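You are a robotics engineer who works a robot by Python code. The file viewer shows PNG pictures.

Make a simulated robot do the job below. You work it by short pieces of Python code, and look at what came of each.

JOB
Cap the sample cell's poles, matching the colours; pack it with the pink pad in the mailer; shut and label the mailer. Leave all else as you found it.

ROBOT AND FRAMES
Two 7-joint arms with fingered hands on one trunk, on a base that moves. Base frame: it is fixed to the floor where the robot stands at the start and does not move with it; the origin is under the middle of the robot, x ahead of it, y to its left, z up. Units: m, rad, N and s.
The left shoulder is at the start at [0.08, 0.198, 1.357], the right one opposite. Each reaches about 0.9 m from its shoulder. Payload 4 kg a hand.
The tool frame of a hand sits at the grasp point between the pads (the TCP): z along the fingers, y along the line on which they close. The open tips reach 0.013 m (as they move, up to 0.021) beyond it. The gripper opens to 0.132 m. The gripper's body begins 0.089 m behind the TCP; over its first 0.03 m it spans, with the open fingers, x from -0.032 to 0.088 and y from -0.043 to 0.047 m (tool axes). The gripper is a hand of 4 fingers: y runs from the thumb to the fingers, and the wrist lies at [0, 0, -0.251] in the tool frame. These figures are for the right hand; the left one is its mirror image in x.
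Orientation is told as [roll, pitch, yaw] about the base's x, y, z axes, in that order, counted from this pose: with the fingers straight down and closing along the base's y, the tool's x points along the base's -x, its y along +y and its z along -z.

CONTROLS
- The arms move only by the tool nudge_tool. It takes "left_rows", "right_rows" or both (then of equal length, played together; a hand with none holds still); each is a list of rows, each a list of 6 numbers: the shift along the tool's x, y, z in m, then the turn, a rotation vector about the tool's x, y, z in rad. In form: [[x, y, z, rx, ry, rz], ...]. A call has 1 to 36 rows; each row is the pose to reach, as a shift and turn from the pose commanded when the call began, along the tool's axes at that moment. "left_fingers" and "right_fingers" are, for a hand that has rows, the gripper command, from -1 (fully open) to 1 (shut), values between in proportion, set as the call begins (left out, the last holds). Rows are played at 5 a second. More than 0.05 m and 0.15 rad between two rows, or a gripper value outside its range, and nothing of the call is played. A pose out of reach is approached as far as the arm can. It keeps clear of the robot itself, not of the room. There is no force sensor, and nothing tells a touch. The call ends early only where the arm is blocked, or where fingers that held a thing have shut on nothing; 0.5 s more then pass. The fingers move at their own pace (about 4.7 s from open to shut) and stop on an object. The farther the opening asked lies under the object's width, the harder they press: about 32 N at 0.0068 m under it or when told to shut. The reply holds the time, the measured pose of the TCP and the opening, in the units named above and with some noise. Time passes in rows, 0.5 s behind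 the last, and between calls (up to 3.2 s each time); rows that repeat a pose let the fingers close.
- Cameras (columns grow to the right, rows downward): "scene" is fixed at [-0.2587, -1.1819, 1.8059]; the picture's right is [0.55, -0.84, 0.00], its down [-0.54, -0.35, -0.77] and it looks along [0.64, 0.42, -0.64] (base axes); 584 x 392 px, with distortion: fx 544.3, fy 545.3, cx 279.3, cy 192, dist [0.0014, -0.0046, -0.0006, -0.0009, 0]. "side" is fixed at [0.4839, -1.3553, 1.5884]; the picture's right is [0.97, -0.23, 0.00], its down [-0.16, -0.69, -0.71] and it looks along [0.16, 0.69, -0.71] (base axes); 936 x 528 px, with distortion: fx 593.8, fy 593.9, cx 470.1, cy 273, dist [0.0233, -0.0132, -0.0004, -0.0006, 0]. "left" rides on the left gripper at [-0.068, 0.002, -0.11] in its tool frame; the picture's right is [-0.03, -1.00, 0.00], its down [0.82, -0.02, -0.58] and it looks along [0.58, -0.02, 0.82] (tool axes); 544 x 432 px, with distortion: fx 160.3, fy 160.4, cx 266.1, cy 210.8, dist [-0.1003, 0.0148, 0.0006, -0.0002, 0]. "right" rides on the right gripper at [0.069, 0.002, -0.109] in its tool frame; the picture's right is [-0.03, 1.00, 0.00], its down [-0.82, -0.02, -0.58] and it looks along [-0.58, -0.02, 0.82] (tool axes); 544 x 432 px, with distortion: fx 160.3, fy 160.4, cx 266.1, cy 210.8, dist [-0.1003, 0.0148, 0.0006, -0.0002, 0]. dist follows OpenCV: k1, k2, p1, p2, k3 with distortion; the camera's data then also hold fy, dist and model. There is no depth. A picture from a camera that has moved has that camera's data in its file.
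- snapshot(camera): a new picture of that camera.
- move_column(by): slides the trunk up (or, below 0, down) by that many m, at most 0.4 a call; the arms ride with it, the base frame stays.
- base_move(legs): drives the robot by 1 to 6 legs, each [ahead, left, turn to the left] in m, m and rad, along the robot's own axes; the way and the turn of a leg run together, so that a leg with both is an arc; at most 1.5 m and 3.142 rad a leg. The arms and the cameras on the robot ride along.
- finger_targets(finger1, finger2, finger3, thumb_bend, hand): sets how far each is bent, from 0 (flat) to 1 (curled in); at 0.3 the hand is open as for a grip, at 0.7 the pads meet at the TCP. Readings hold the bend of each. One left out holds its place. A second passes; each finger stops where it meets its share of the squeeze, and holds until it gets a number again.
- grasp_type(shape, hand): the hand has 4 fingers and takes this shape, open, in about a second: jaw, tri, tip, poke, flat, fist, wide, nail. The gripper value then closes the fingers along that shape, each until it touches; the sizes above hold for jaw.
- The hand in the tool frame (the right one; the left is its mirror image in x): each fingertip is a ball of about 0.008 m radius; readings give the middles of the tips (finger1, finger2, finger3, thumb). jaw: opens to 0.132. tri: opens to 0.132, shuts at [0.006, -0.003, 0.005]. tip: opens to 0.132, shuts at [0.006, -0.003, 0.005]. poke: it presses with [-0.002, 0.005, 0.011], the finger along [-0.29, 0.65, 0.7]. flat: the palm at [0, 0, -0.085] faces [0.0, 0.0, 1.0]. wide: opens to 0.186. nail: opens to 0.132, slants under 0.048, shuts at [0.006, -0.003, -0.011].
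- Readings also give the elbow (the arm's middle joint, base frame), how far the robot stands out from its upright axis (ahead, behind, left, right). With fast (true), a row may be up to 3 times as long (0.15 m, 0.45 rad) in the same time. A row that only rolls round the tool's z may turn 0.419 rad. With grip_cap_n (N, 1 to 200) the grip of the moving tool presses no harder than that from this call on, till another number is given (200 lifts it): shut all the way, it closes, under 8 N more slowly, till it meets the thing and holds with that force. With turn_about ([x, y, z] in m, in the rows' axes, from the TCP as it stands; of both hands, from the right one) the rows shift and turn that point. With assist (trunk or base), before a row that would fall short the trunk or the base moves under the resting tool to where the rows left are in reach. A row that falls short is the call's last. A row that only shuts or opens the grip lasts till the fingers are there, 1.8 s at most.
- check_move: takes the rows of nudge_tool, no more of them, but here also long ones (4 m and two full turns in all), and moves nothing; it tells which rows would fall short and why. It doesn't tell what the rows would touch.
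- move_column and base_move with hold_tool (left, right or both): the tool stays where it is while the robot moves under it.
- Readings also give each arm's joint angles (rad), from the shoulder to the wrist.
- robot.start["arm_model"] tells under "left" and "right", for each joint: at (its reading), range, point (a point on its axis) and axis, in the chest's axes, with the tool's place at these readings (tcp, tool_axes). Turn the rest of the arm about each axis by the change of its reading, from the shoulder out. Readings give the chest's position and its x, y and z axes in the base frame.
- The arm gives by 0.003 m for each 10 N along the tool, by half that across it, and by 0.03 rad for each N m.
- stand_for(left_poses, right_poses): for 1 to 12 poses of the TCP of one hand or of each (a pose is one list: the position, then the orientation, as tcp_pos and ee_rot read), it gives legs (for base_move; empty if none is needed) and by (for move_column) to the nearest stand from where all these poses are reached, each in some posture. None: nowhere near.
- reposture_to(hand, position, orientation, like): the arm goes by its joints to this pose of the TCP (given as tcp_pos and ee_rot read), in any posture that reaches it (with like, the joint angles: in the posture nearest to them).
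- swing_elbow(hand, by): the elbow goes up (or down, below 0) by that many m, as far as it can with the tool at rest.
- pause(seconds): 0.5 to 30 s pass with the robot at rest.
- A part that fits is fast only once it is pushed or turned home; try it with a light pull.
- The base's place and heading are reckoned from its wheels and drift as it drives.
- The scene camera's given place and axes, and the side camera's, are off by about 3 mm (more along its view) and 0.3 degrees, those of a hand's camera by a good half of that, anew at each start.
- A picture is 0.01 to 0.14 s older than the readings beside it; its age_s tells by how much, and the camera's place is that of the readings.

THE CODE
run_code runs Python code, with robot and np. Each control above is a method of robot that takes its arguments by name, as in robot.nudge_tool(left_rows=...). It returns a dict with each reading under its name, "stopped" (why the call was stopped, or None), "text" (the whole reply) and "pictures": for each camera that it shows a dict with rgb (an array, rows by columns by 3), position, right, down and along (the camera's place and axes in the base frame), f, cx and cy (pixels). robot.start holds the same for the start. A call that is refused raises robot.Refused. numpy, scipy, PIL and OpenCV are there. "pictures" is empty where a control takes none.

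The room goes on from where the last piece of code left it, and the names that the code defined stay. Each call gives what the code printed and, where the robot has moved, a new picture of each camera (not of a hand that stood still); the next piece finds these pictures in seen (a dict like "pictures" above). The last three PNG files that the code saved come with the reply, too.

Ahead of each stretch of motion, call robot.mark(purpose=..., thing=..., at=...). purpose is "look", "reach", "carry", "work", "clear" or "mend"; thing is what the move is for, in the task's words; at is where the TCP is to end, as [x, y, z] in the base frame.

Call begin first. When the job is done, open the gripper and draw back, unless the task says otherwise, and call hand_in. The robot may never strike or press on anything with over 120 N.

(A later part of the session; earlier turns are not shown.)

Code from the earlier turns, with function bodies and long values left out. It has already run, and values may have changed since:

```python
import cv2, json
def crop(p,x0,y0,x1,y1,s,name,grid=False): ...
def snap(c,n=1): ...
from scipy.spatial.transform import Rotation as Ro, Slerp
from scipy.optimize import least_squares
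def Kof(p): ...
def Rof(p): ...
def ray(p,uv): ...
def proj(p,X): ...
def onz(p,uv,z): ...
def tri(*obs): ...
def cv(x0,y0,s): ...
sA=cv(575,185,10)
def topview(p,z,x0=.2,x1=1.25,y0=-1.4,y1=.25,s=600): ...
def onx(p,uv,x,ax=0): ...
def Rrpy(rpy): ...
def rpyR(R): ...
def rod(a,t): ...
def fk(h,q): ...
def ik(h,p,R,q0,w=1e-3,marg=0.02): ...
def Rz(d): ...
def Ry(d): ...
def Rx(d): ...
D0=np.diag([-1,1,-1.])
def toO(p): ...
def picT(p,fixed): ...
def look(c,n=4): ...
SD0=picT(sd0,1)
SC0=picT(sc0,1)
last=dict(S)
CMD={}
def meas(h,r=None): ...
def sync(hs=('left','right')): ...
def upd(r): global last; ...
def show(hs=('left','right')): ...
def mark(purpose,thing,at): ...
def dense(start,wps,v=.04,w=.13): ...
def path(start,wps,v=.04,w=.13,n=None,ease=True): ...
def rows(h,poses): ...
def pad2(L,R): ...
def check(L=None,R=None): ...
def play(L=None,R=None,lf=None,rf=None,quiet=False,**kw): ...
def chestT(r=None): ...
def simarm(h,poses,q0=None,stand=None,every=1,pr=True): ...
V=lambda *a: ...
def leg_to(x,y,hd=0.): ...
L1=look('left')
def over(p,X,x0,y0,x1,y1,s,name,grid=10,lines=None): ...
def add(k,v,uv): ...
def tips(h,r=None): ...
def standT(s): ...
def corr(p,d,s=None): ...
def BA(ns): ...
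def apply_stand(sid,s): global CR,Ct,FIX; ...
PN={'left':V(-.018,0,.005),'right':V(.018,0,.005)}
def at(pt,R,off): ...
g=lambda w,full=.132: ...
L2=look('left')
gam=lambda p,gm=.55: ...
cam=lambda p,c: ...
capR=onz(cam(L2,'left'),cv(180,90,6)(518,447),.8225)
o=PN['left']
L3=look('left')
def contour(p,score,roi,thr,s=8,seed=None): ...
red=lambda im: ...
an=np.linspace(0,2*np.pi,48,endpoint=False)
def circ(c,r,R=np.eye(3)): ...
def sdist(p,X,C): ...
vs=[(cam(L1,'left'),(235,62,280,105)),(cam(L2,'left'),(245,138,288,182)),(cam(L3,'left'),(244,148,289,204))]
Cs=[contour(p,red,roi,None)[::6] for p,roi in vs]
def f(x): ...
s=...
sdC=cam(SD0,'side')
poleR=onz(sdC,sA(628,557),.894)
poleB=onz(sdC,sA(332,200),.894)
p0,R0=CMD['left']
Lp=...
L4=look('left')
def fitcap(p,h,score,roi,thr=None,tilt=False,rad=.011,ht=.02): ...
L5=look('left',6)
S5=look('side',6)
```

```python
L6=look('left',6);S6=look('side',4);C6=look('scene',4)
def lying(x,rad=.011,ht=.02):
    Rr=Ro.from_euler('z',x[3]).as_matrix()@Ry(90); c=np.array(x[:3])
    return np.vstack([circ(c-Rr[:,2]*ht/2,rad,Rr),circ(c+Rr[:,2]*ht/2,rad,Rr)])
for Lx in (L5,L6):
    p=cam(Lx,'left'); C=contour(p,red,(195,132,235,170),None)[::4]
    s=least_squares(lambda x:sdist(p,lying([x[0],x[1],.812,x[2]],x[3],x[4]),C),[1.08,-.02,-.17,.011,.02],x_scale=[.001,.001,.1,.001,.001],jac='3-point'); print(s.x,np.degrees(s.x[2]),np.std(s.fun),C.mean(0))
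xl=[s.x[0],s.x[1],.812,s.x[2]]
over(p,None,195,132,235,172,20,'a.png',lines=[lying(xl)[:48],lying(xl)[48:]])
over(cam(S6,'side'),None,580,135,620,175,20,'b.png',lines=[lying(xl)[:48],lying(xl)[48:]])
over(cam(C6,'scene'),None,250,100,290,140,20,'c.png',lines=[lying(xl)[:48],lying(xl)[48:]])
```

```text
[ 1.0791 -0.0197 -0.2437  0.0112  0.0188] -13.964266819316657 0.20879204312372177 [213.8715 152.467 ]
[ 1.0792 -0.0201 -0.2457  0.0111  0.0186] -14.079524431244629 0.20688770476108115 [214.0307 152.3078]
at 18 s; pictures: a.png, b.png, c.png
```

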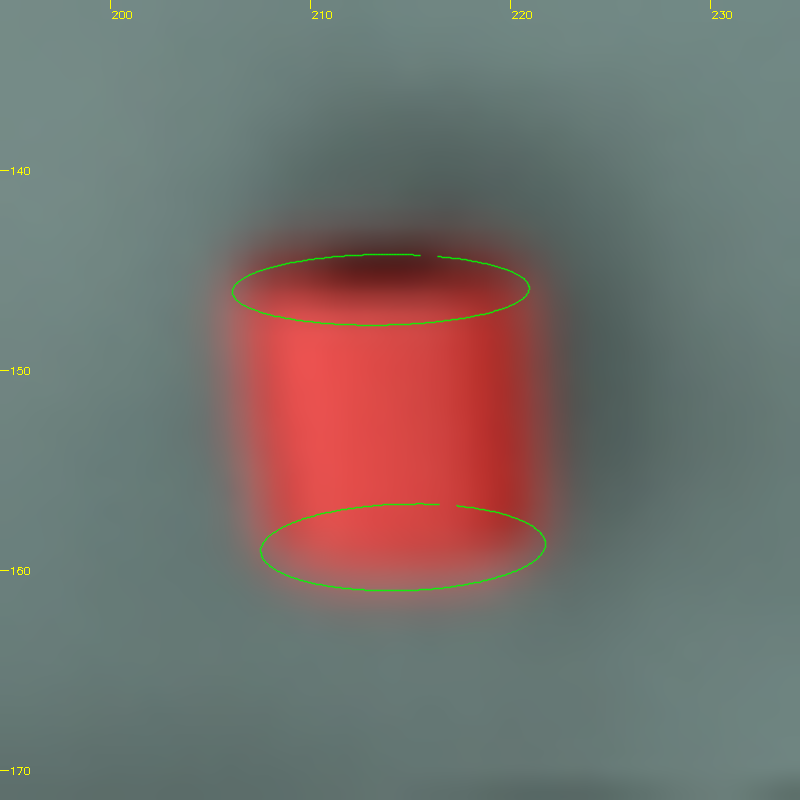

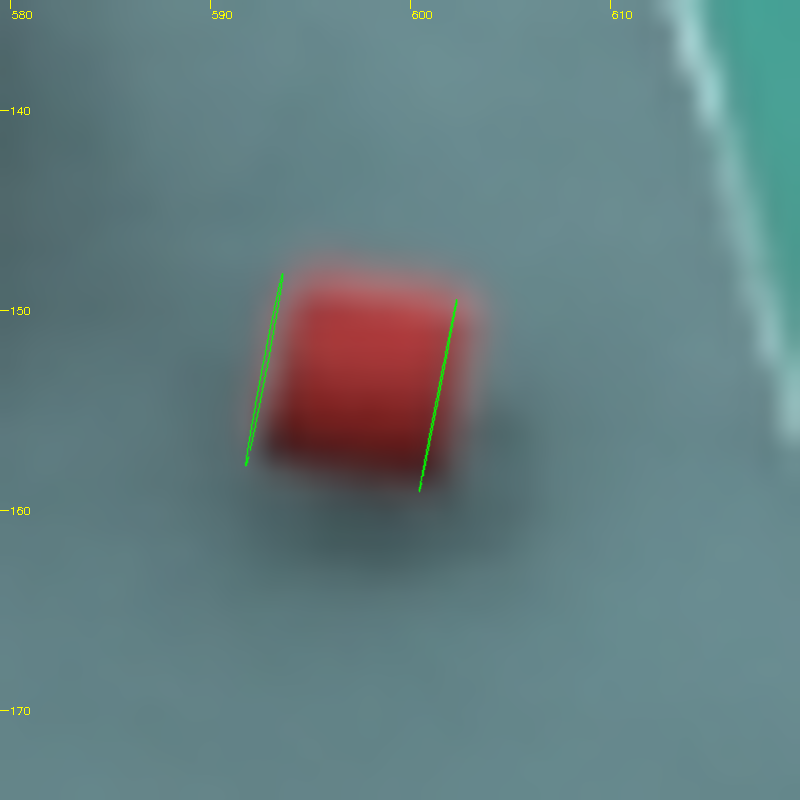

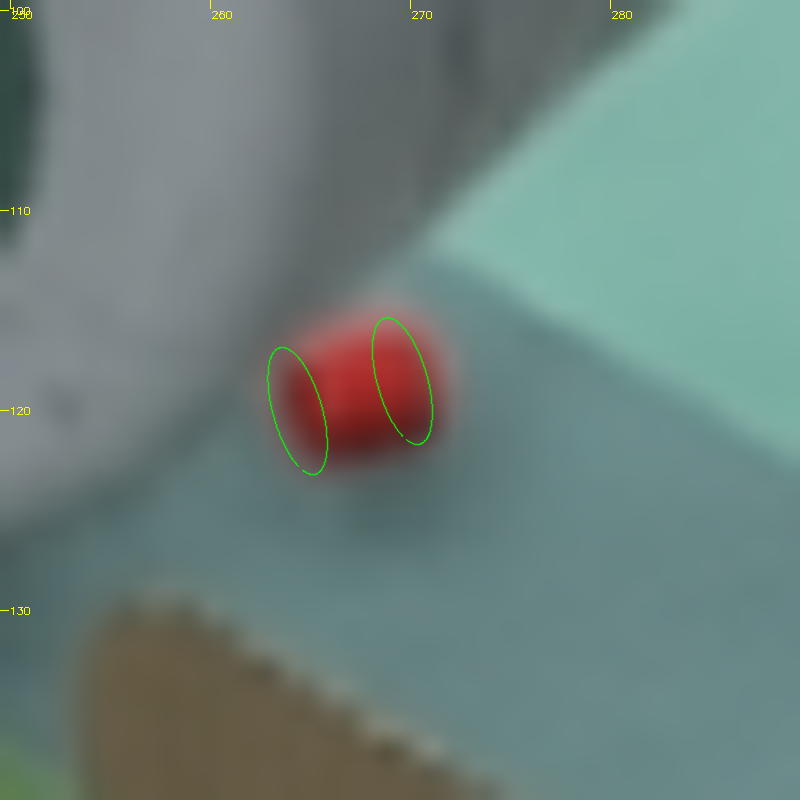

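```python
cl=V(1.080,-.020,.8118)
Rp_=Rz(-13)@D0
def tiltR(psi,tau): return Rz(psi)@Ry(tau)@D0   # wrist leans toward direction psi by tau (left hand: camera below)
print(tiltR(0,60)[:,2])
La=path(CMD['left'],[at(cl+V(0,-.004,.06),Rp_,o),at(cl,Rp_,o)],v=.03)
for psi in (150,165):
    Lb=path(La[-1],[at(cl+V(0,0,.02),Rp_,o),at((1.06,-.12,.85),tiltR(30,0),o),at((1.04,-.17,.86),tiltR(110,10),o),at((1.03,-.18,.85),tiltR(psi,50),o),at((1.03,-.18,.82),tiltR(psi,60),o)],v=.02)
    print(len(Lb)); Q=simarm('left',La+Lb,every=4)
    check((La+Lb)[::2])
```

```text
[-0.866  0.    -0.5  ]
29
0 e0.000 [ 0.2   0.16  0.94  0.74  2.28  2.33 -2.82] elb [ 0.76 -0.14  1.15] wr [ 1.06 -0.08  1.2 ]
4 e0.000 [ 0.33  0.28  0.69  0.69  2.46  2.04 -2.79] elb [ 0.77 -0.11  1.13] wr [ 1.06 -0.02  1.12]
8 e0.000 [ 0.33  0.34  0.56  0.65  2.54  1.88 -2.71] elb [ 0.77 -0.11  1.12] wr [ 1.06 -0.02  1.08]
12 e0.000 [ 0.23  0.19  0.67  0.81  2.45  2.05 -2.28] elb [ 0.75 -0.14  1.11] wr [ 1.05 -0.07  1.1 ]
16 e0.000 [ 0.1   0.13  0.67  0.93  2.42  2.15 -1.71] elb [ 0.74 -0.16  1.1 ] wr [ 1.05 -0.13  1.11]
20 e0.000 [ 0.08  0.14  0.62  1.    2.46  2.2  -1.2 ] elb [ 0.74 -0.17  1.09] wr [ 1.05 -0.15  1.11]
24 e0.000 [ 0.08  0.13  0.57  1.09  2.52  2.2  -0.68] elb [ 0.73 -0.17  1.09] wr [ 1.04 -0.15  1.12]
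28 e0.000 [ 0.17 -0.    0.51  1.32  2.81  1.99 -0.22] elb [ 0.69 -0.16  1.06] wr [ 0.99 -0.11  1.1 ]
29 e0.007 [ 0.19  0.29 -0.21  1.82  2.84  2.01 -0.14] elb [ 0.67 -0.16  1.03] wr [ 0.97 -0.11  1.1 ]
30 e0.027 [ 0.18  0.26 -0.21  1.89  2.84  1.97 -0.02] elb [ 0.66 -0.16  1.03] wr [ 0.95 -0.11  1.1 ]
31 e0.046 [ 0.16  0.21 -0.21  1.95  2.84  1.91  0.13] elb [ 0.64 -0.17  1.02] wr [ 0.94 -0.12  1.1 ]
32 e0.063 [ 0.12  0.15 -0.21  2.02  2.84  1.8   0.31] elb [ 0.63 -0.17  1.02] wr [ 0.92 -0.14  1.1 ]
33 e0.077 [ 0.06  0.08 -0.21  2.07  2.84  1.62  0.55] elb [ 0.6  -0.18  1.02] wr [ 0.9  -0.16  1.09]
34 e0.094 [-0.03 -0.03 -0.21  2.08  2.84  1.31  0.85] elb [ 0.56 -0.18  1.02] wr [ 0.87 -0.19  1.06]
35 e0.105 [-0.12 -0.14 -0.21  1.99  2.84  0.85  1.18] elb [ 0.53 -0.17  1.02] wr [ 0.83 -0.21  1.01]
36 e0.108 [-0.13 -0.17 -0.21  1.92  2.84  0.62  1.34] elb [ 0.52 -0.17  1.02] wr [ 0.82 -0.21  0.97]
19 rows: left hand would fall short: row 16, 17, 18, 19 (row 16: joint 5 at its end (1 is at the shoulder); short by 0.002 m and 0.157 rad; another posture of the arm reaches the last pose; with assist the robot looks for a place from which the rows are in reach)
left fingertips at the last pose, as now bent (base frame): [[0.944, -0.437, 0.82], [0.956, -0.45, 0.851], [0.977, -0.429, 0.851], [0.964, -0.416, 0.82]]
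31
0 e0.000 [ 0.2   0.16  0.94  0.74  2.28  2.33 -2.82] elb [ 0.76 -0.14  1.15] wr [ 1.06 -0.08  1.2 ]
4 e0.000 [ 0.33  0.28  0.69  0.69  2.46  2.04 -2.79] elb [ 0.77 -0.11  1.13] wr [ 1.06 -0.02  1.12]
8 e0.000 [ 0.33  0.34  0.56  0.65  2.54  1.88 -2.71] elb [ 0.77 -0.11  1.12] wr [ 1.06 -0.02  1.08]
12 e0.000 [ 0.23  0.19  0.67  0.81  2.46  2.04 -2.29] elb [ 0.75 -0.14  1.11] wr [ 1.05 -0.07  1.1 ]
16 e0.000 [ 0.11  0.13  0.67  0.93  2.42  2.14 -1.73] elb [ 0.74 -0.16  1.1 ] wr [ 1.05 -0.13  1.11]
20 e0.000 [ 0.08  0.14  0.62  0.99  2.46  2.2  -1.23] elb [ 0.74 -0.17  1.09] wr [ 1.05 -0.15  1.11]
24 e0.000 [ 0.08  0.13  0.57  1.08  2.51  2.2  -0.71] elb [ 0.73 -0.17  1.09] wr [ 1.04 -0.15  1.12]
28 e0.000 [ 0.14  0.01  0.52  1.3   2.73  2.02 -0.21] elb [ 0.69 -0.16  1.06] wr [ 0.99 -0.13  1.11]
30 e0.005 [ 0.17  0.25 -0.2   1.86  2.84  1.92  0.02] elb [ 0.66 -0.16  1.03] wr [ 0.95 -0.12  1.1 ]
31 e0.019 [ 0.15  0.21 -0.21  1.93  2.84  1.85  0.17] elb [ 0.64 -0.17  1.02] wr [ 0.94 -0.13  1.1 ]
32 e0.031 [ 0.12  0.16 -0.21  1.98  2.84  1.75  0.34] elb [ 0.63 -0.17  1.02] wr [ 0.92 -0.14  1.09]
33 e0.040 [ 0.08  0.1  -0.21  2.03  2.84  1.62  0.54] elb [ 0.61 -0.17  1.02] wr [ 0.91 -0.15  1.09]
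34 e0.045 [ 0.04  0.03 -0.21  2.06  2.84  1.45  0.76] elb [ 0.58 -0.18  1.02] wr [ 0.89 -0.17  1.08]
35 e0.046 [-0.01 -0.04 -0.21  2.07  2.84  1.24  1.  ] elb [ 0.56 -0.18  1.02] wr [ 0.86 -0.18  1.06]
36 e0.052 [-0.06 -0.12 -0.21  2.03  2.84  0.95  1.24] elb [ 0.53 -0.17  1.02] wr [ 0.84 -0.2   1.02]
37 e0.057 [-0.08 -0.17 -0.21  1.94  2.84  0.66  1.42] elb [ 0.52 -0.17  1.02] wr [ 0.82 -0.2   0.98]
38 e0.058 [-0.09 -0.07 -0.43  1.99  2.84  0.52  1.51] elb [ 0.51 -0.17  1.02] wr [ 0.81 -0.2   0.96]
20 rows: left hand would fall short: row 17, 18, 19, 20 (row 17: joint 5 at its end (1 is at the shoulder); short by 0.003 m and 0.279 rad; another posture of the arm reaches the last pose; with assist the robot looks for a place from which the rows are in reach)
left fingertips at the last pose, as now bent (base frame): [[0.947, -0.439, 0.82], [0.962, -0.449, 0.851], [0.977, -0.423, 0.851], [0.961, -0.414, 0.82]]
at 18 s; pictures: scene, side
```

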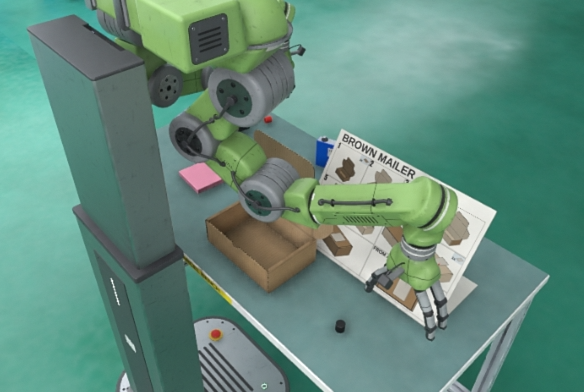

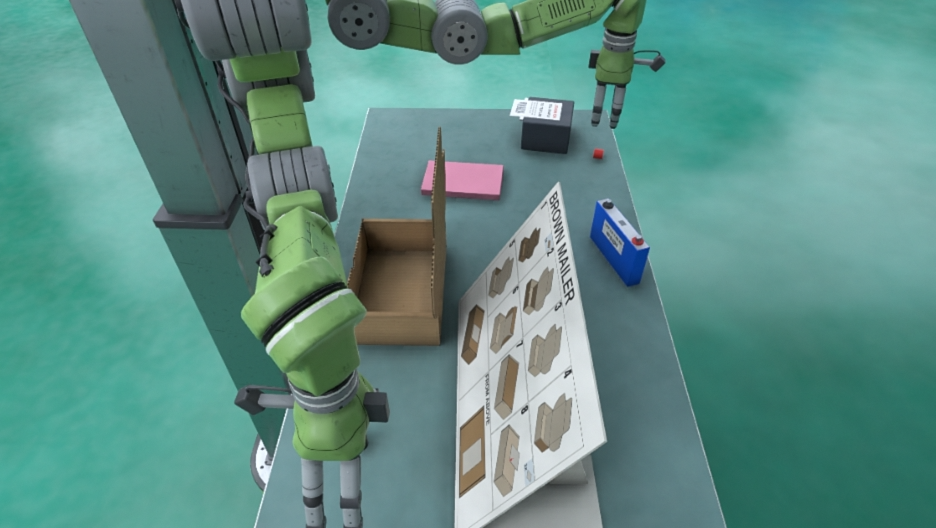

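```python
for psi in (198,205):
    sp=V(1.04,-.095,0)
    Lb=path(La[-1],[at(cl+V(0,0,.015),Rp_,o),at((1.06,-.11,.835),tiltR(20,0),o),at((1.03,-.135,.84),tiltR(100,0),o),at((1.03,-.12,.84),tiltR(180,0),o),at(sp+V(0,0,.835),tiltR(psi,40),o),at(sp+V(0,0,.82),tiltR(psi,60),o)],v=.02)
    print(len(Lb)); Q=simarm('left',La+Lb,every=4)
    check((La+Lb)[::-1][::2][::-1])
```

```text
38
0 e0.000 [ 0.2   0.16  0.94  0.74  2.28  2.33 -2.82] elb [ 0.76 -0.14  1.15] wr [ 1.06 -0.08  1.2 ]
4 e0.000 [ 0.33  0.28  0.69  0.69  2.46  2.04 -2.79] elb [ 0.77 -0.11  1.13] wr [ 1.06 -0.02  1.12]
8 e0.000 [ 0.33  0.34  0.56  0.65  2.54  1.88 -2.72] elb [ 0.77 -0.11  1.12] wr [ 1.06 -0.02  1.08]
12 e0.000 [ 0.2   0.17  0.65  0.82  2.47  2.02 -2.26] elb [ 0.75 -0.14  1.1 ] wr [ 1.05 -0.09  1.09]
16 e0.000 [ 0.12  0.11  0.64  0.93  2.43  2.08 -1.72] elb [ 0.73 -0.16  1.09] wr [ 1.04 -0.13  1.09]
20 e0.000 [ 0.08  0.1   0.61  1.01  2.41  2.13 -1.2 ] elb [ 0.73 -0.17  1.09] wr [ 1.04 -0.15  1.1 ]
24 e0.000 [ 0.07  0.12  0.56  1.06  2.39  2.16 -0.69] elb [ 0.73 -0.17  1.08] wr [ 1.03 -0.15  1.1 ]
28 e0.000 [ 0.08  0.15  0.5   1.09  2.38  2.17 -0.19] elb [ 0.73 -0.17  1.08] wr [ 1.04 -0.15  1.1 ]
32 e0.000 [0.11 0.21 0.43 1.1  2.39 2.17 0.3 ] elb [ 0.74 -0.16  1.08] wr [ 1.04 -0.13  1.1 ]
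36 e0.000 [0.14 0.18 0.39 1.2  2.43 2.09 0.77] elb [ 0.72 -0.16  1.07] wr [ 1.03 -0.12  1.1 ]
40 e0.000 [ 0.15 -0.13  0.32  1.6   2.63  1.48  1.26] elb [ 0.62 -0.17  1.03] wr [ 0.92 -0.13  1.06]
44 e0.000 [ 0.08 -0.28  0.13  1.67  2.58  0.66  1.88] elb [ 0.54 -0.18  1.02] wr [ 0.84 -0.16  0.97]
45 e0.000 [ 0.08 -0.28  0.11  1.66  2.52  0.59  1.97] elb [ 0.54 -0.18  1.02] wr [ 0.84 -0.16  0.96]
23 rows: every row is in reach
left fingertips at the last pose, as now bent (base frame): [[0.986, -0.361, 0.82], [1.004, -0.361, 0.851], [1.002, -0.331, 0.851], [0.984, -0.332, 0.82]]
39
0 e0.000 [ 0.2   0.16  0.94  0.74  2.28  2.33 -2.82] elb [ 0.76 -0.14  1.15] wr [ 1.06 -0.08  1.2 ]
4 e0.000 [ 0.33  0.28  0.69  0.69  2.46  2.04 -2.79] elb [ 0.77 -0.11  1.13] wr [ 1.06 -0.02  1.12]
8 e0.000 [ 0.33  0.34  0.56  0.65  2.54  1.88 -2.72] elb [ 0.77 -0.11  1.12] wr [ 1.06 -0.02  1.08]
12 e0.000 [ 0.2   0.17  0.65  0.82  2.47  2.02 -2.27] elb [ 0.75 -0.14  1.1 ] wr [ 1.05 -0.09  1.09]
16 e0.000 [ 0.12  0.11  0.65  0.93  2.43  2.08 -1.74] elb [ 0.73 -0.16  1.09] wr [ 1.04 -0.13  1.09]
20 e0.000 [ 0.08  0.1   0.61  1.    2.41  2.13 -1.22] elb [ 0.73 -0.17  1.09] wr [ 1.04 -0.15  1.1 ]
24 e0.000 [ 0.07  0.11  0.56  1.06  2.39  2.16 -0.72] elb [ 0.73 -0.17  1.08] wr [ 1.03 -0.15  1.1 ]
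28 e0.000 [ 0.08  0.15  0.5   1.09  2.38  2.17 -0.23] elb [ 0.73 -0.17  1.08] wr [ 1.04 -0.15  1.1 ]
32 e0.000 [0.1  0.21 0.44 1.1  2.39 2.17 0.25] elb [ 0.74 -0.16  1.08] wr [ 1.04 -0.13  1.1 ]
36 e0.000 [0.14 0.23 0.39 1.14 2.4  2.14 0.73] elb [ 0.74 -0.16  1.08] wr [ 1.04 -0.12  1.1 ]
40 e0.000 [ 0.12 -0.07  0.34  1.54  2.54  1.63  1.26] elb [ 0.64 -0.17  1.04] wr [ 0.94 -0.14  1.07]
44 e0.000 [ 0.02 -0.24  0.17  1.66  2.4   0.91  1.98] elb [ 0.56 -0.18  1.02] wr [ 0.86 -0.18  0.99]
46 e0.000 [-0.02 -0.24  0.1   1.64  2.23  0.73  2.25] elb [ 0.55 -0.18  1.02] wr [ 0.85 -0.19  0.96]
24 rows: every row is in reach
left fingertips at the last pose, as now bent (base frame): [[0.987, -0.361, 0.82], [1.005, -0.359, 0.851], [1.0, -0.329, 0.851], [0.982, -0.332, 0.82]]
at 18 s; pictures: scene, side
```

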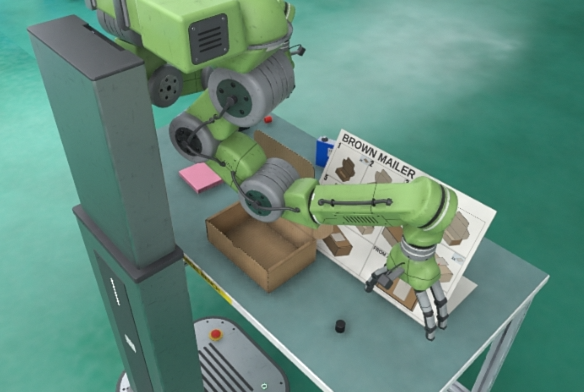

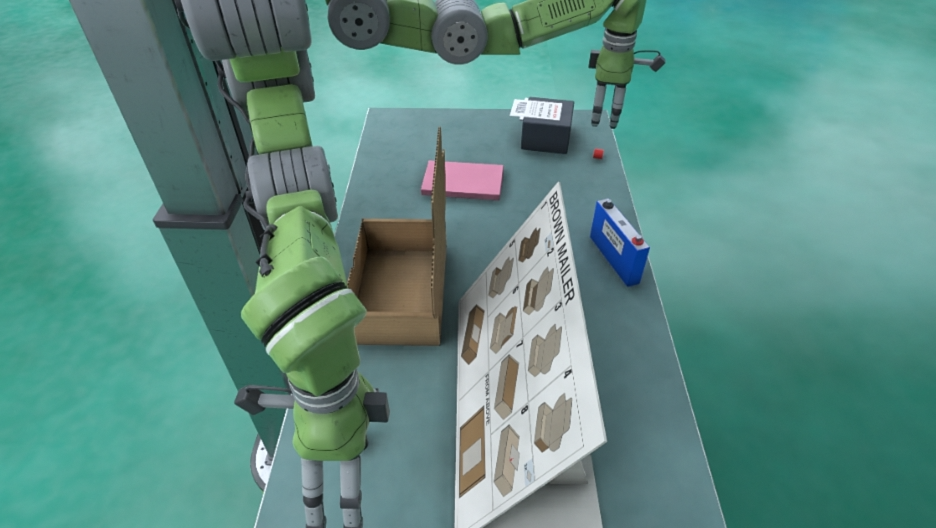

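```python
La=path(CMD['left'],[at(cl+V(0,-.003,.055),Rp_,o),at(cl+V(0,0,.0005),Rp_,o)],v=.025)
mark('mend','red cap',La[-1][0])
play(La,lf=g(.036))
L7=look('left',6);S7=look('side',4)
p=cam(L7,'left'); C=contour(p,red,(240,150,292,204),None)[::4]
s=least_squares(lambda x:sdist(p,lying(x[:4],.0111,x[4]),C),[1.08,-.02,.812,-.2,.02],x_scale=[.001,.001,.001,.1,.001],jac='3-point'); print(s.x,np.degrees(s.x[3]),np.std(s.fun))
print(tips('left'))
over(gam(p,.7),list(tips('left')),210,140,320,240,9,'a.png',lines=[lying(s.x)[:48],lying(s.x)[48:]])
over(cam(S7,'side'),list(tips('left')),555,110,635,175,12,'b.png')
```

```text
t 19.8 stopped None
left [ 1.0642 -0.016   0.8174] rpy [ -0.1   0.2 -13.2] err [ 0.0018 -0.0001  0.0001] [-0.   0.2 -0.2] w 0.0369 q [ 0.33  0.36  0.52  0.64  2.56  1.85 -2.7 ] elb [ 0.773 -0.11   1.12 ]
[ 1.0804 -0.0203  0.8118 -0.2303  0.0186] -13.194814285978026 0.9620117533419816
[[ 1.0869  0.0047  0.8126]
 [ 1.0528  0.0134  0.813 ]
 [ 1.0407 -0.0376  0.812 ]
 [ 1.0755 -0.0455  0.8122]]
at 20 s; pictures: scene, left, side, a.png, b.png
```

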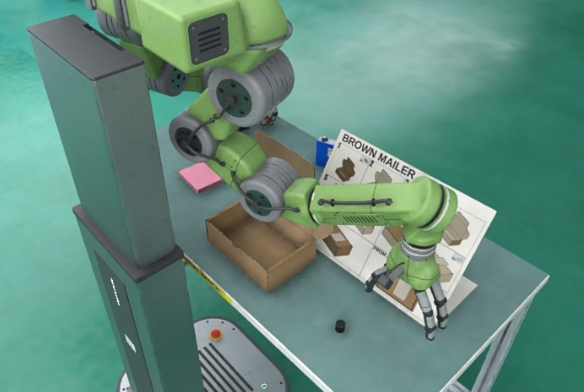

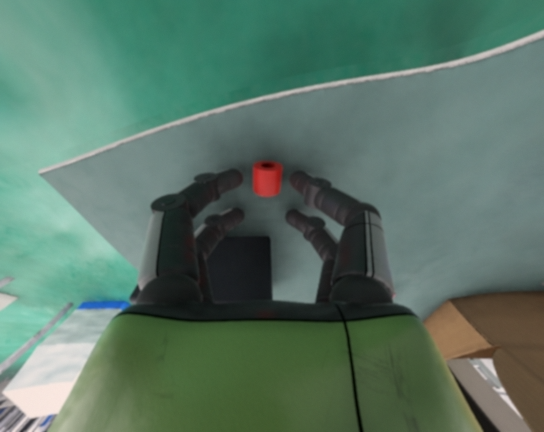

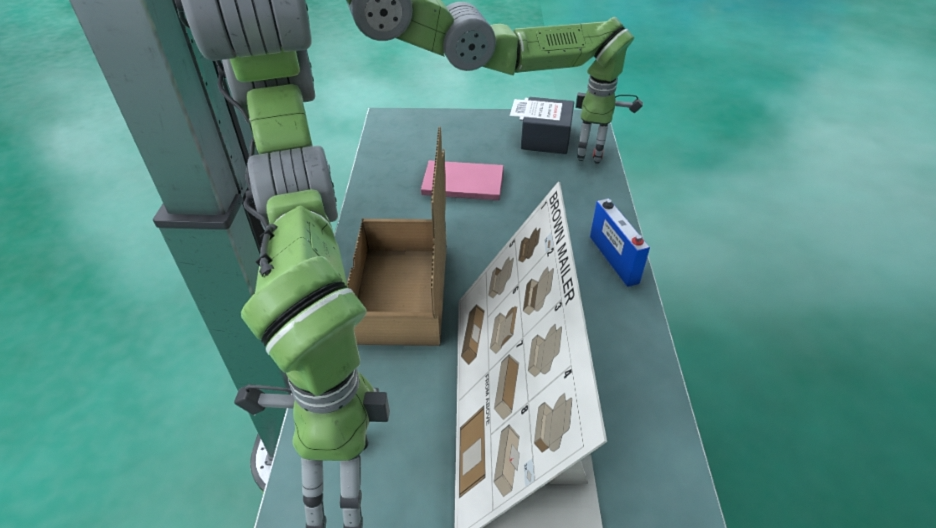

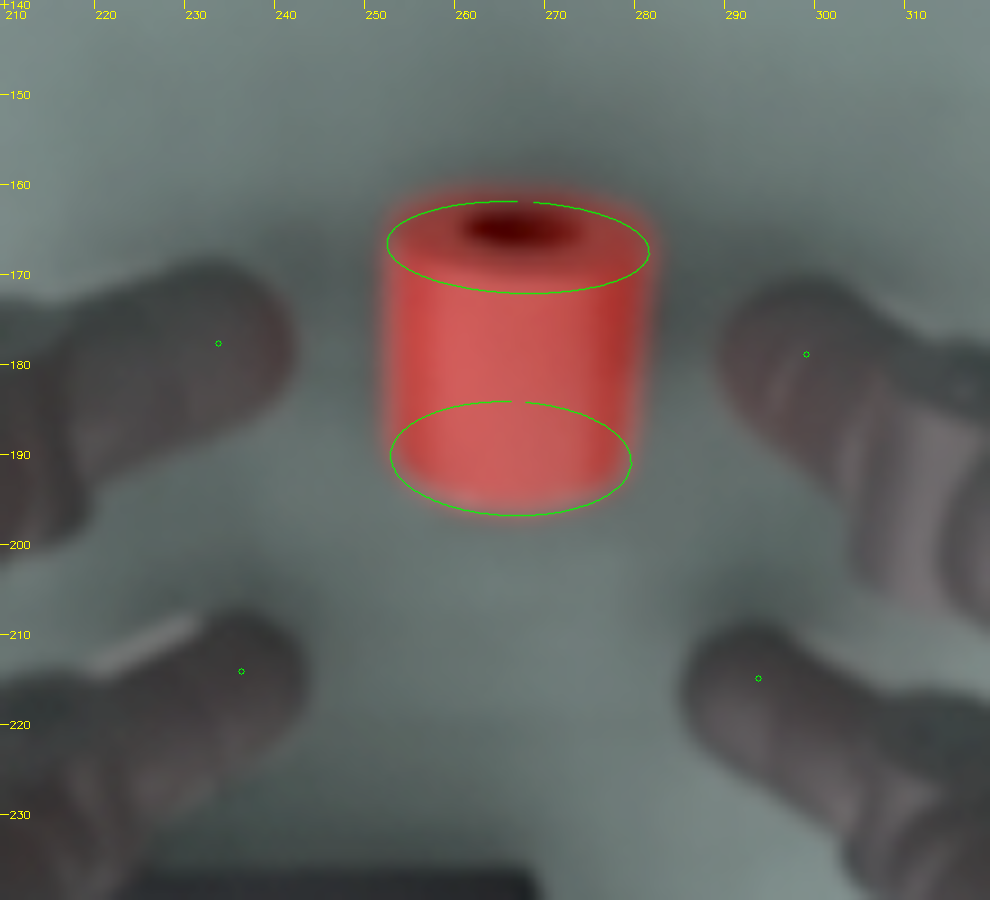

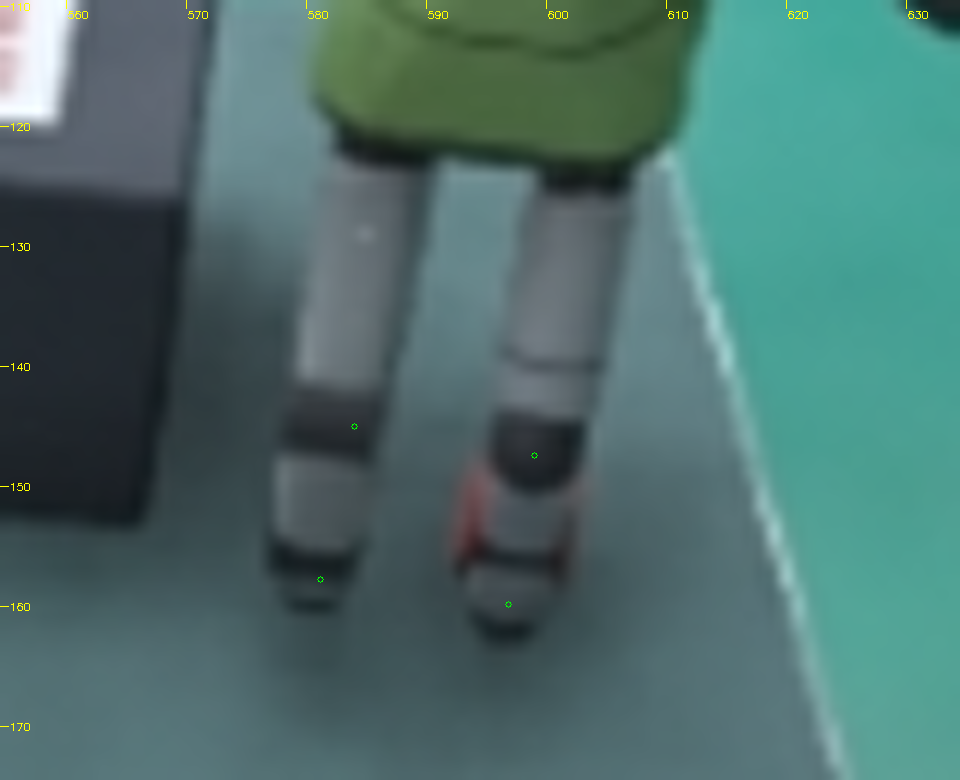

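```python
p0,R0=CMD['left']; p0=p0-V(0,0,.0007)
play([(p0,R0)]*3,lf=1,grip_cap_n=5); print(last['left_fingertips'])
L8=look('left',3)
def cen(p,score=red,roi=(240,150,292,208),thr=40):
    C=contour(p,score,roi,thr); m=cv2.moments(C.astype(np.float32)); return round(m['m10']/m['m00'],2),round(m['m01']/m['m00'],2),round(m['m00'])
print(cen(L7),cen(L8))
if last['left_gripper_width']<.024 and last['left_gripper_width']>.015:
    play([(p0+V(0,0,z),R0) for z in(.003,.007,.01)]); print(last['left_fingertips'])
    L9=look('left',3); print(cen(L9))
    over(gam(cam(L9,'left'),.7),list(tips('left')),210,140,320,240,9,'a.png')
```

```text
t 22.1 stopped None
left [ 1.0627 -0.0155  0.8173] rpy [  0.1   0.2 -13.2] err [0.0003 0.0005 0.0007] [ 0.1  0.2 -0.2] w 0.0102 q [ 0.33  0.36  0.52  0.64  2.56  1.84 -2.7 ] elb [ 0.774 -0.11   1.118]
[[-0.0177, 0.0166, 0.0047], [0.0179, 0.0056, 0.0055], [0.0177, -0.0064, 0.0052], [-0.0179, -0.017, 0.0051]]
(266.65, 178.28, 945) (265.54, 178.45, 976)
at 22 s; pictures: scene, left, side
```

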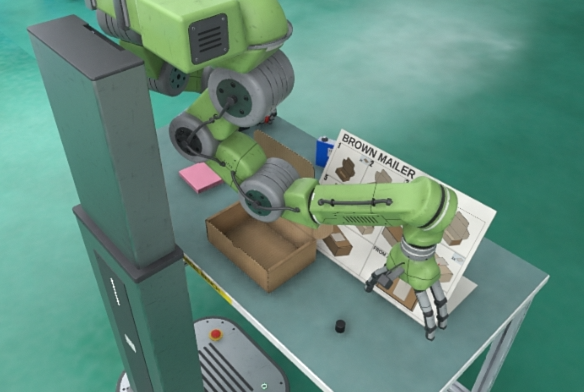

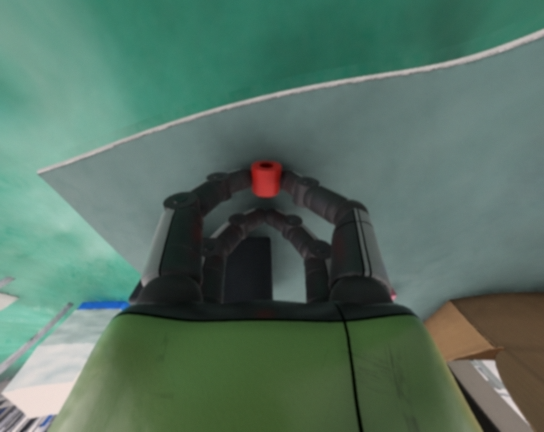

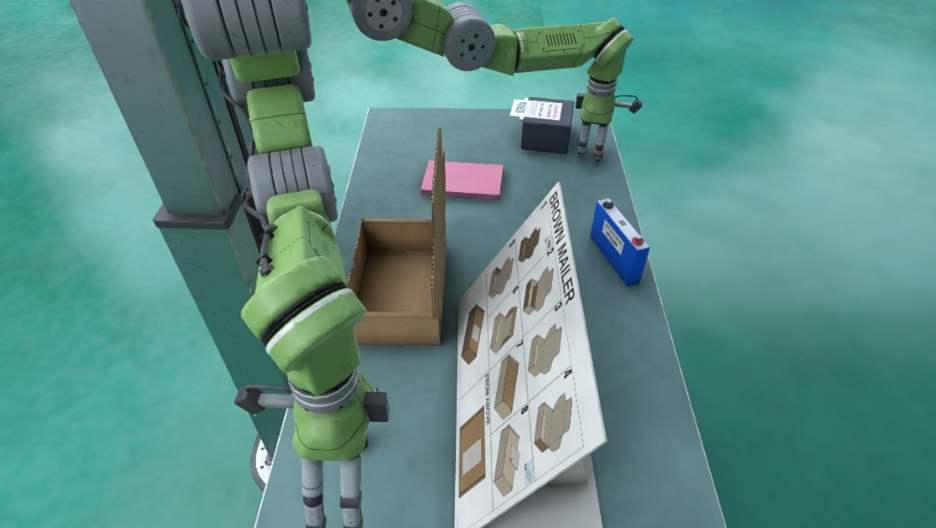

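```python
psi=200; sp=V(1.04,-.095,0)
Lb=[(p0+V(0,0,z),R0) for z in(.003,.007)]
Lb+=path(Lb[-1],[at(cl+V(-.002,-.02,.013),Rp_,o),at((1.06,-.10,.828),tiltR(15,0),o),at((1.035,-.13,.83),tiltR(80,0),o)],v=.018,w=.14)
mark('mend','red cap',at(sp+V(0,0,.816),tiltR(psi,60),o)[0])
play(Lb); print(last['left_fingertips'])
L9=look('left',3); print(cen(L8),cen(L9))
over(gam(cam(L9,'left'),.7),list(tips('left')),210,140,320,240,9,'a.png')
```

```text
t 26.3 stopped None
left [ 1.0314 -0.1482  0.8349] rpy [ 0.   0.  79.9] err [-0.0004 -0.0004 -0.0001] [ 0.   0.  -0.1] w 0.0101 q [ 0.08  0.1   0.57  1.03  2.42  2.11 -0.96] elb [ 0.723 -0.167  1.082]
[[-0.0177, 0.0166, 0.0047], [0.0179, 0.0056, 0.0055], [0.0177, -0.0064, 0.0052], [-0.0179, -0.017, 0.0051]]
(265.54, 178.45, 976) (265.35, 177.65, 1000)
at 26 s; pictures: scene, left, side, a.png
```

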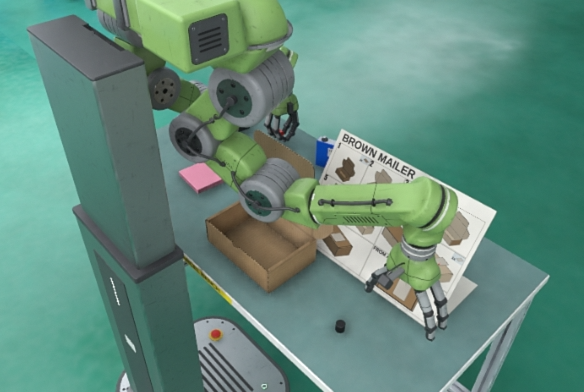

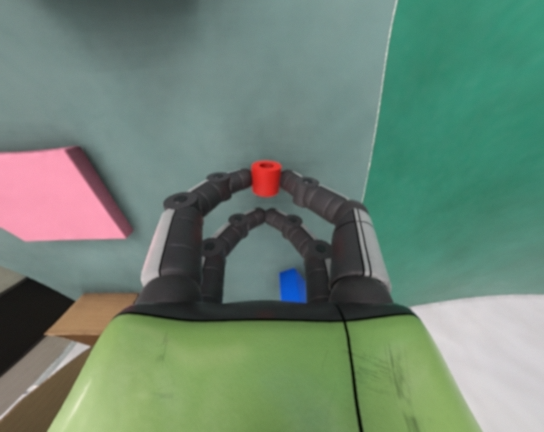

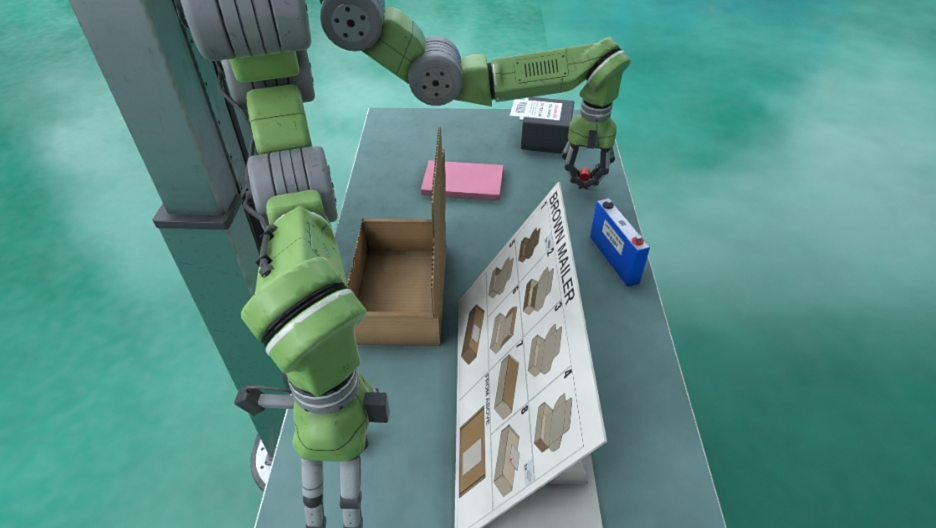

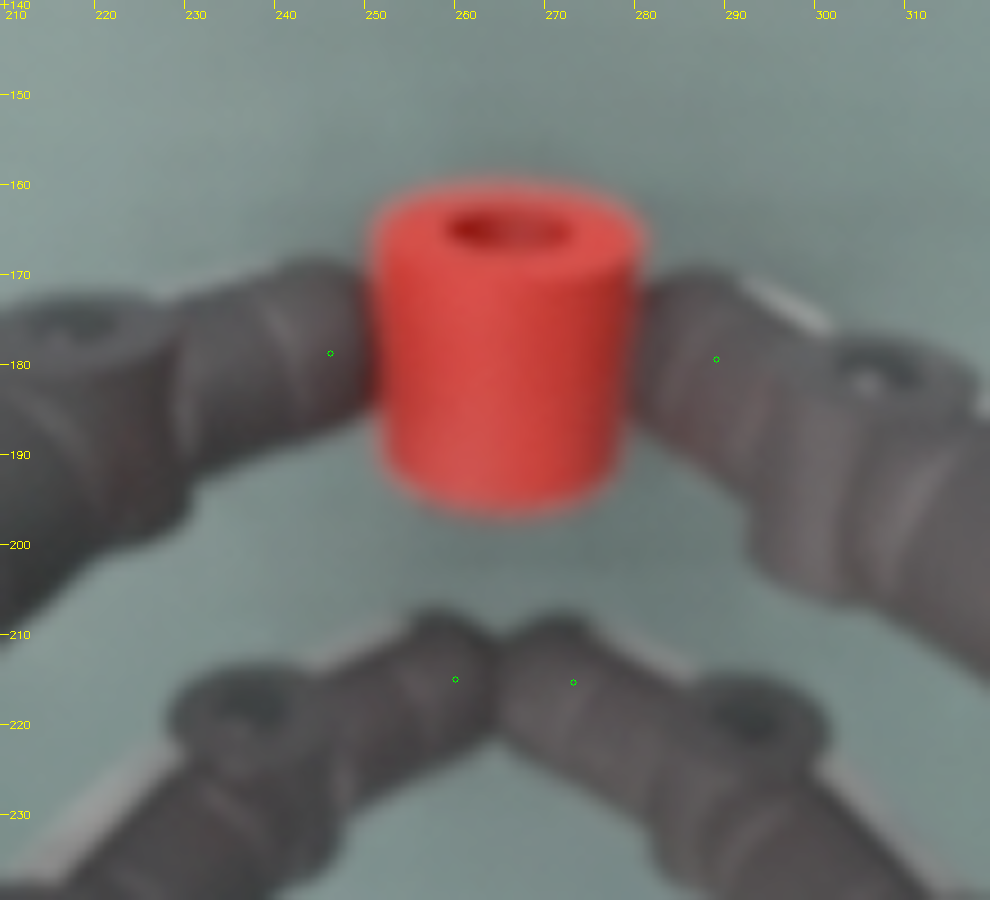

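```python
Lb=path(CMD['left'],[at((1.03,-.12,.832),tiltR(178,0),o),at(sp+V(0,0,.83),tiltR(psi,38),o),at(sp+V(0,0,.8165),tiltR(psi,60),o)],v=.02,w=.14)
check(Lb)
play(Lb); print(last['left_fingertips'])
L10=look('left',3); S10=look('side',3); print(cen(L10))
over(gam(cam(L10,'left'),.7),list(tips('left')),210,140,320,240,9,'a.png')
over(cam(S10,'side'),[sp+V(0,0,.801),V(*L10['position'][:2],.801)],490,110,620,200,8,'b.png')
```

```text
23 rows: every row is in reach
left fingertips at the last pose, as now bent (base frame): [[0.986, -0.364, 0.816], [1.004, -0.351, 0.847], [1.002, -0.339, 0.847], [0.983, -0.33, 0.816]]
t 31.7 stopped None
left [ 1.0445 -0.0938  0.8343] rpy [   0.5   59.6 -159.9] err [ 0.0001 -0.0003 -0.0003] [-0.3  0.3 -0.3] w 0.0101 q [ 0.05 -0.26  0.1   1.65  2.45  0.61  2.05] elb [ 0.536 -0.177  1.024]
[[-0.0177, 0.0166, 0.0047], [0.0179, 0.0056, 0.0055], [0.0177, -0.0064, 0.0052], [-0.0179, -0.017, 0.0051]]
(265.85, 181.22, 778)
at 32 s; pictures: scene, left, side, a.png, b.png
```

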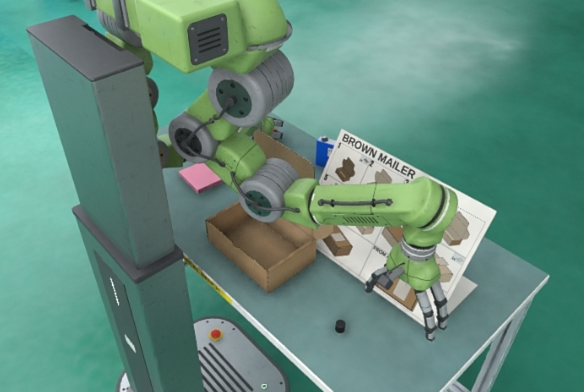

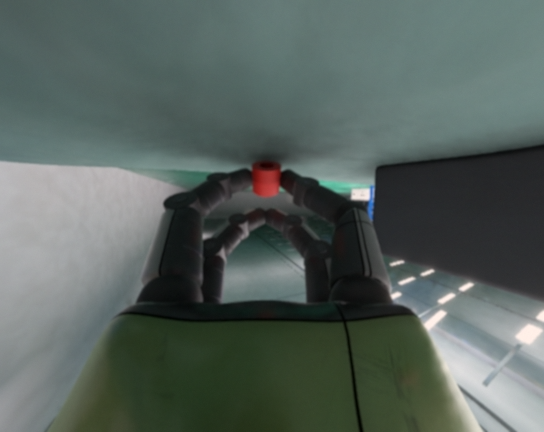

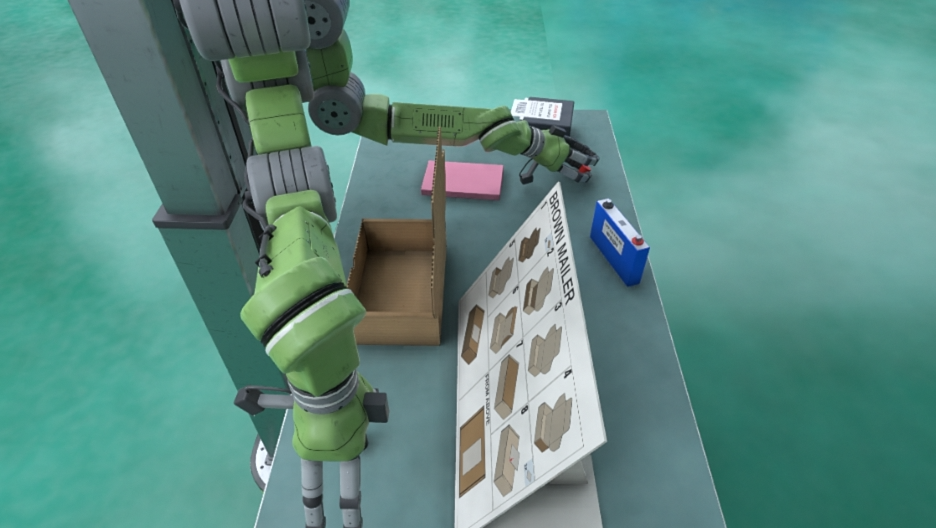

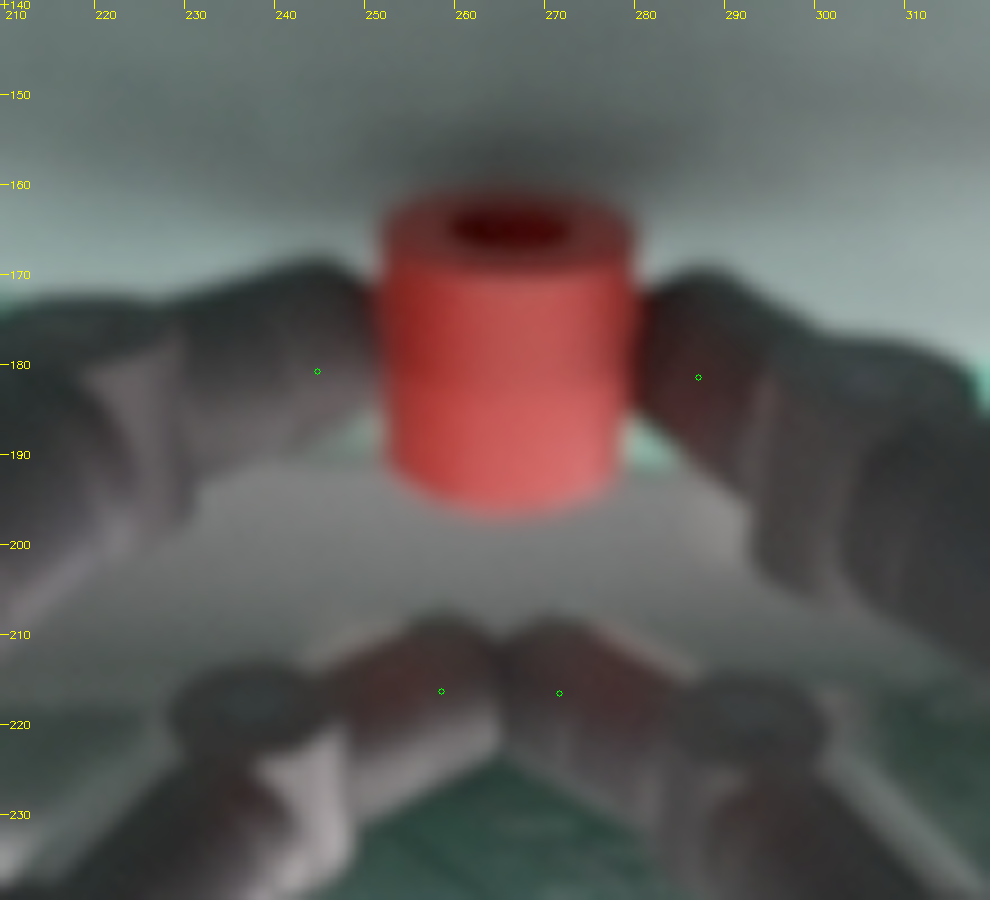

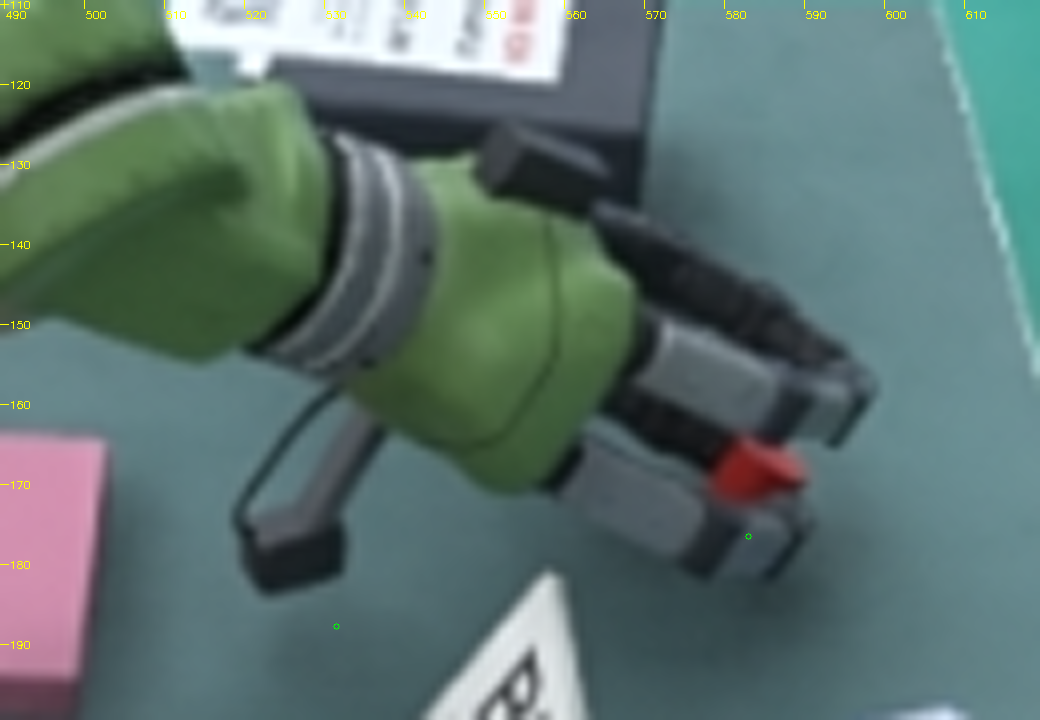

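```python
play([at(sp+V(0,0,.8155),tiltR(psi,62),o),at(sp+V(0,0,.8149),tiltR(psi,63),o)])
play([CMD['left']]*1,lf=g(.037)); print(last['left_fingertips'])
L11=look('left',3); S11=look('side',3)
over(gam(cam(L11,'left'),.7),list(tips('left')),210,120,320,220,9,'a.png')
over(cam(S11,'side'),[sp+V(0,0,.801)],520,120,620,200,8,'b.png')
```

```text
t 32.4 stopped None
left [ 1.0423 -0.0942  0.8326] rpy [   0.2   62.7 -160.2] err [-0.0011 -0.0005 -0.0006] [-0.2  0.2 -0.3] w 0.0101 q [ 0.05 -0.26  0.06  1.64  2.35  0.53  2.19] elb [ 0.533 -0.176  1.02 ]
t 33.8 stopped None
left [ 1.0424 -0.0942  0.8323] rpy [   0.2   62.6 -160.2] err [-0.0011 -0.0005 -0.0009] [-0.2  0.4 -0.4] w 0.0376 q [ 0.05 -0.26  0.06  1.64  2.35  0.53  2.19] elb [ 0.533 -0.176  1.02 ]
[[-0.0182, 0.0261, 0.0052], [0.0176, 0.0261, 0.0054], [0.0177, -0.0265, 0.0046], [-0.018, -0.0269, 0.0047]]
at 34 s; pictures: scene, left, side, a.png, b.png
```

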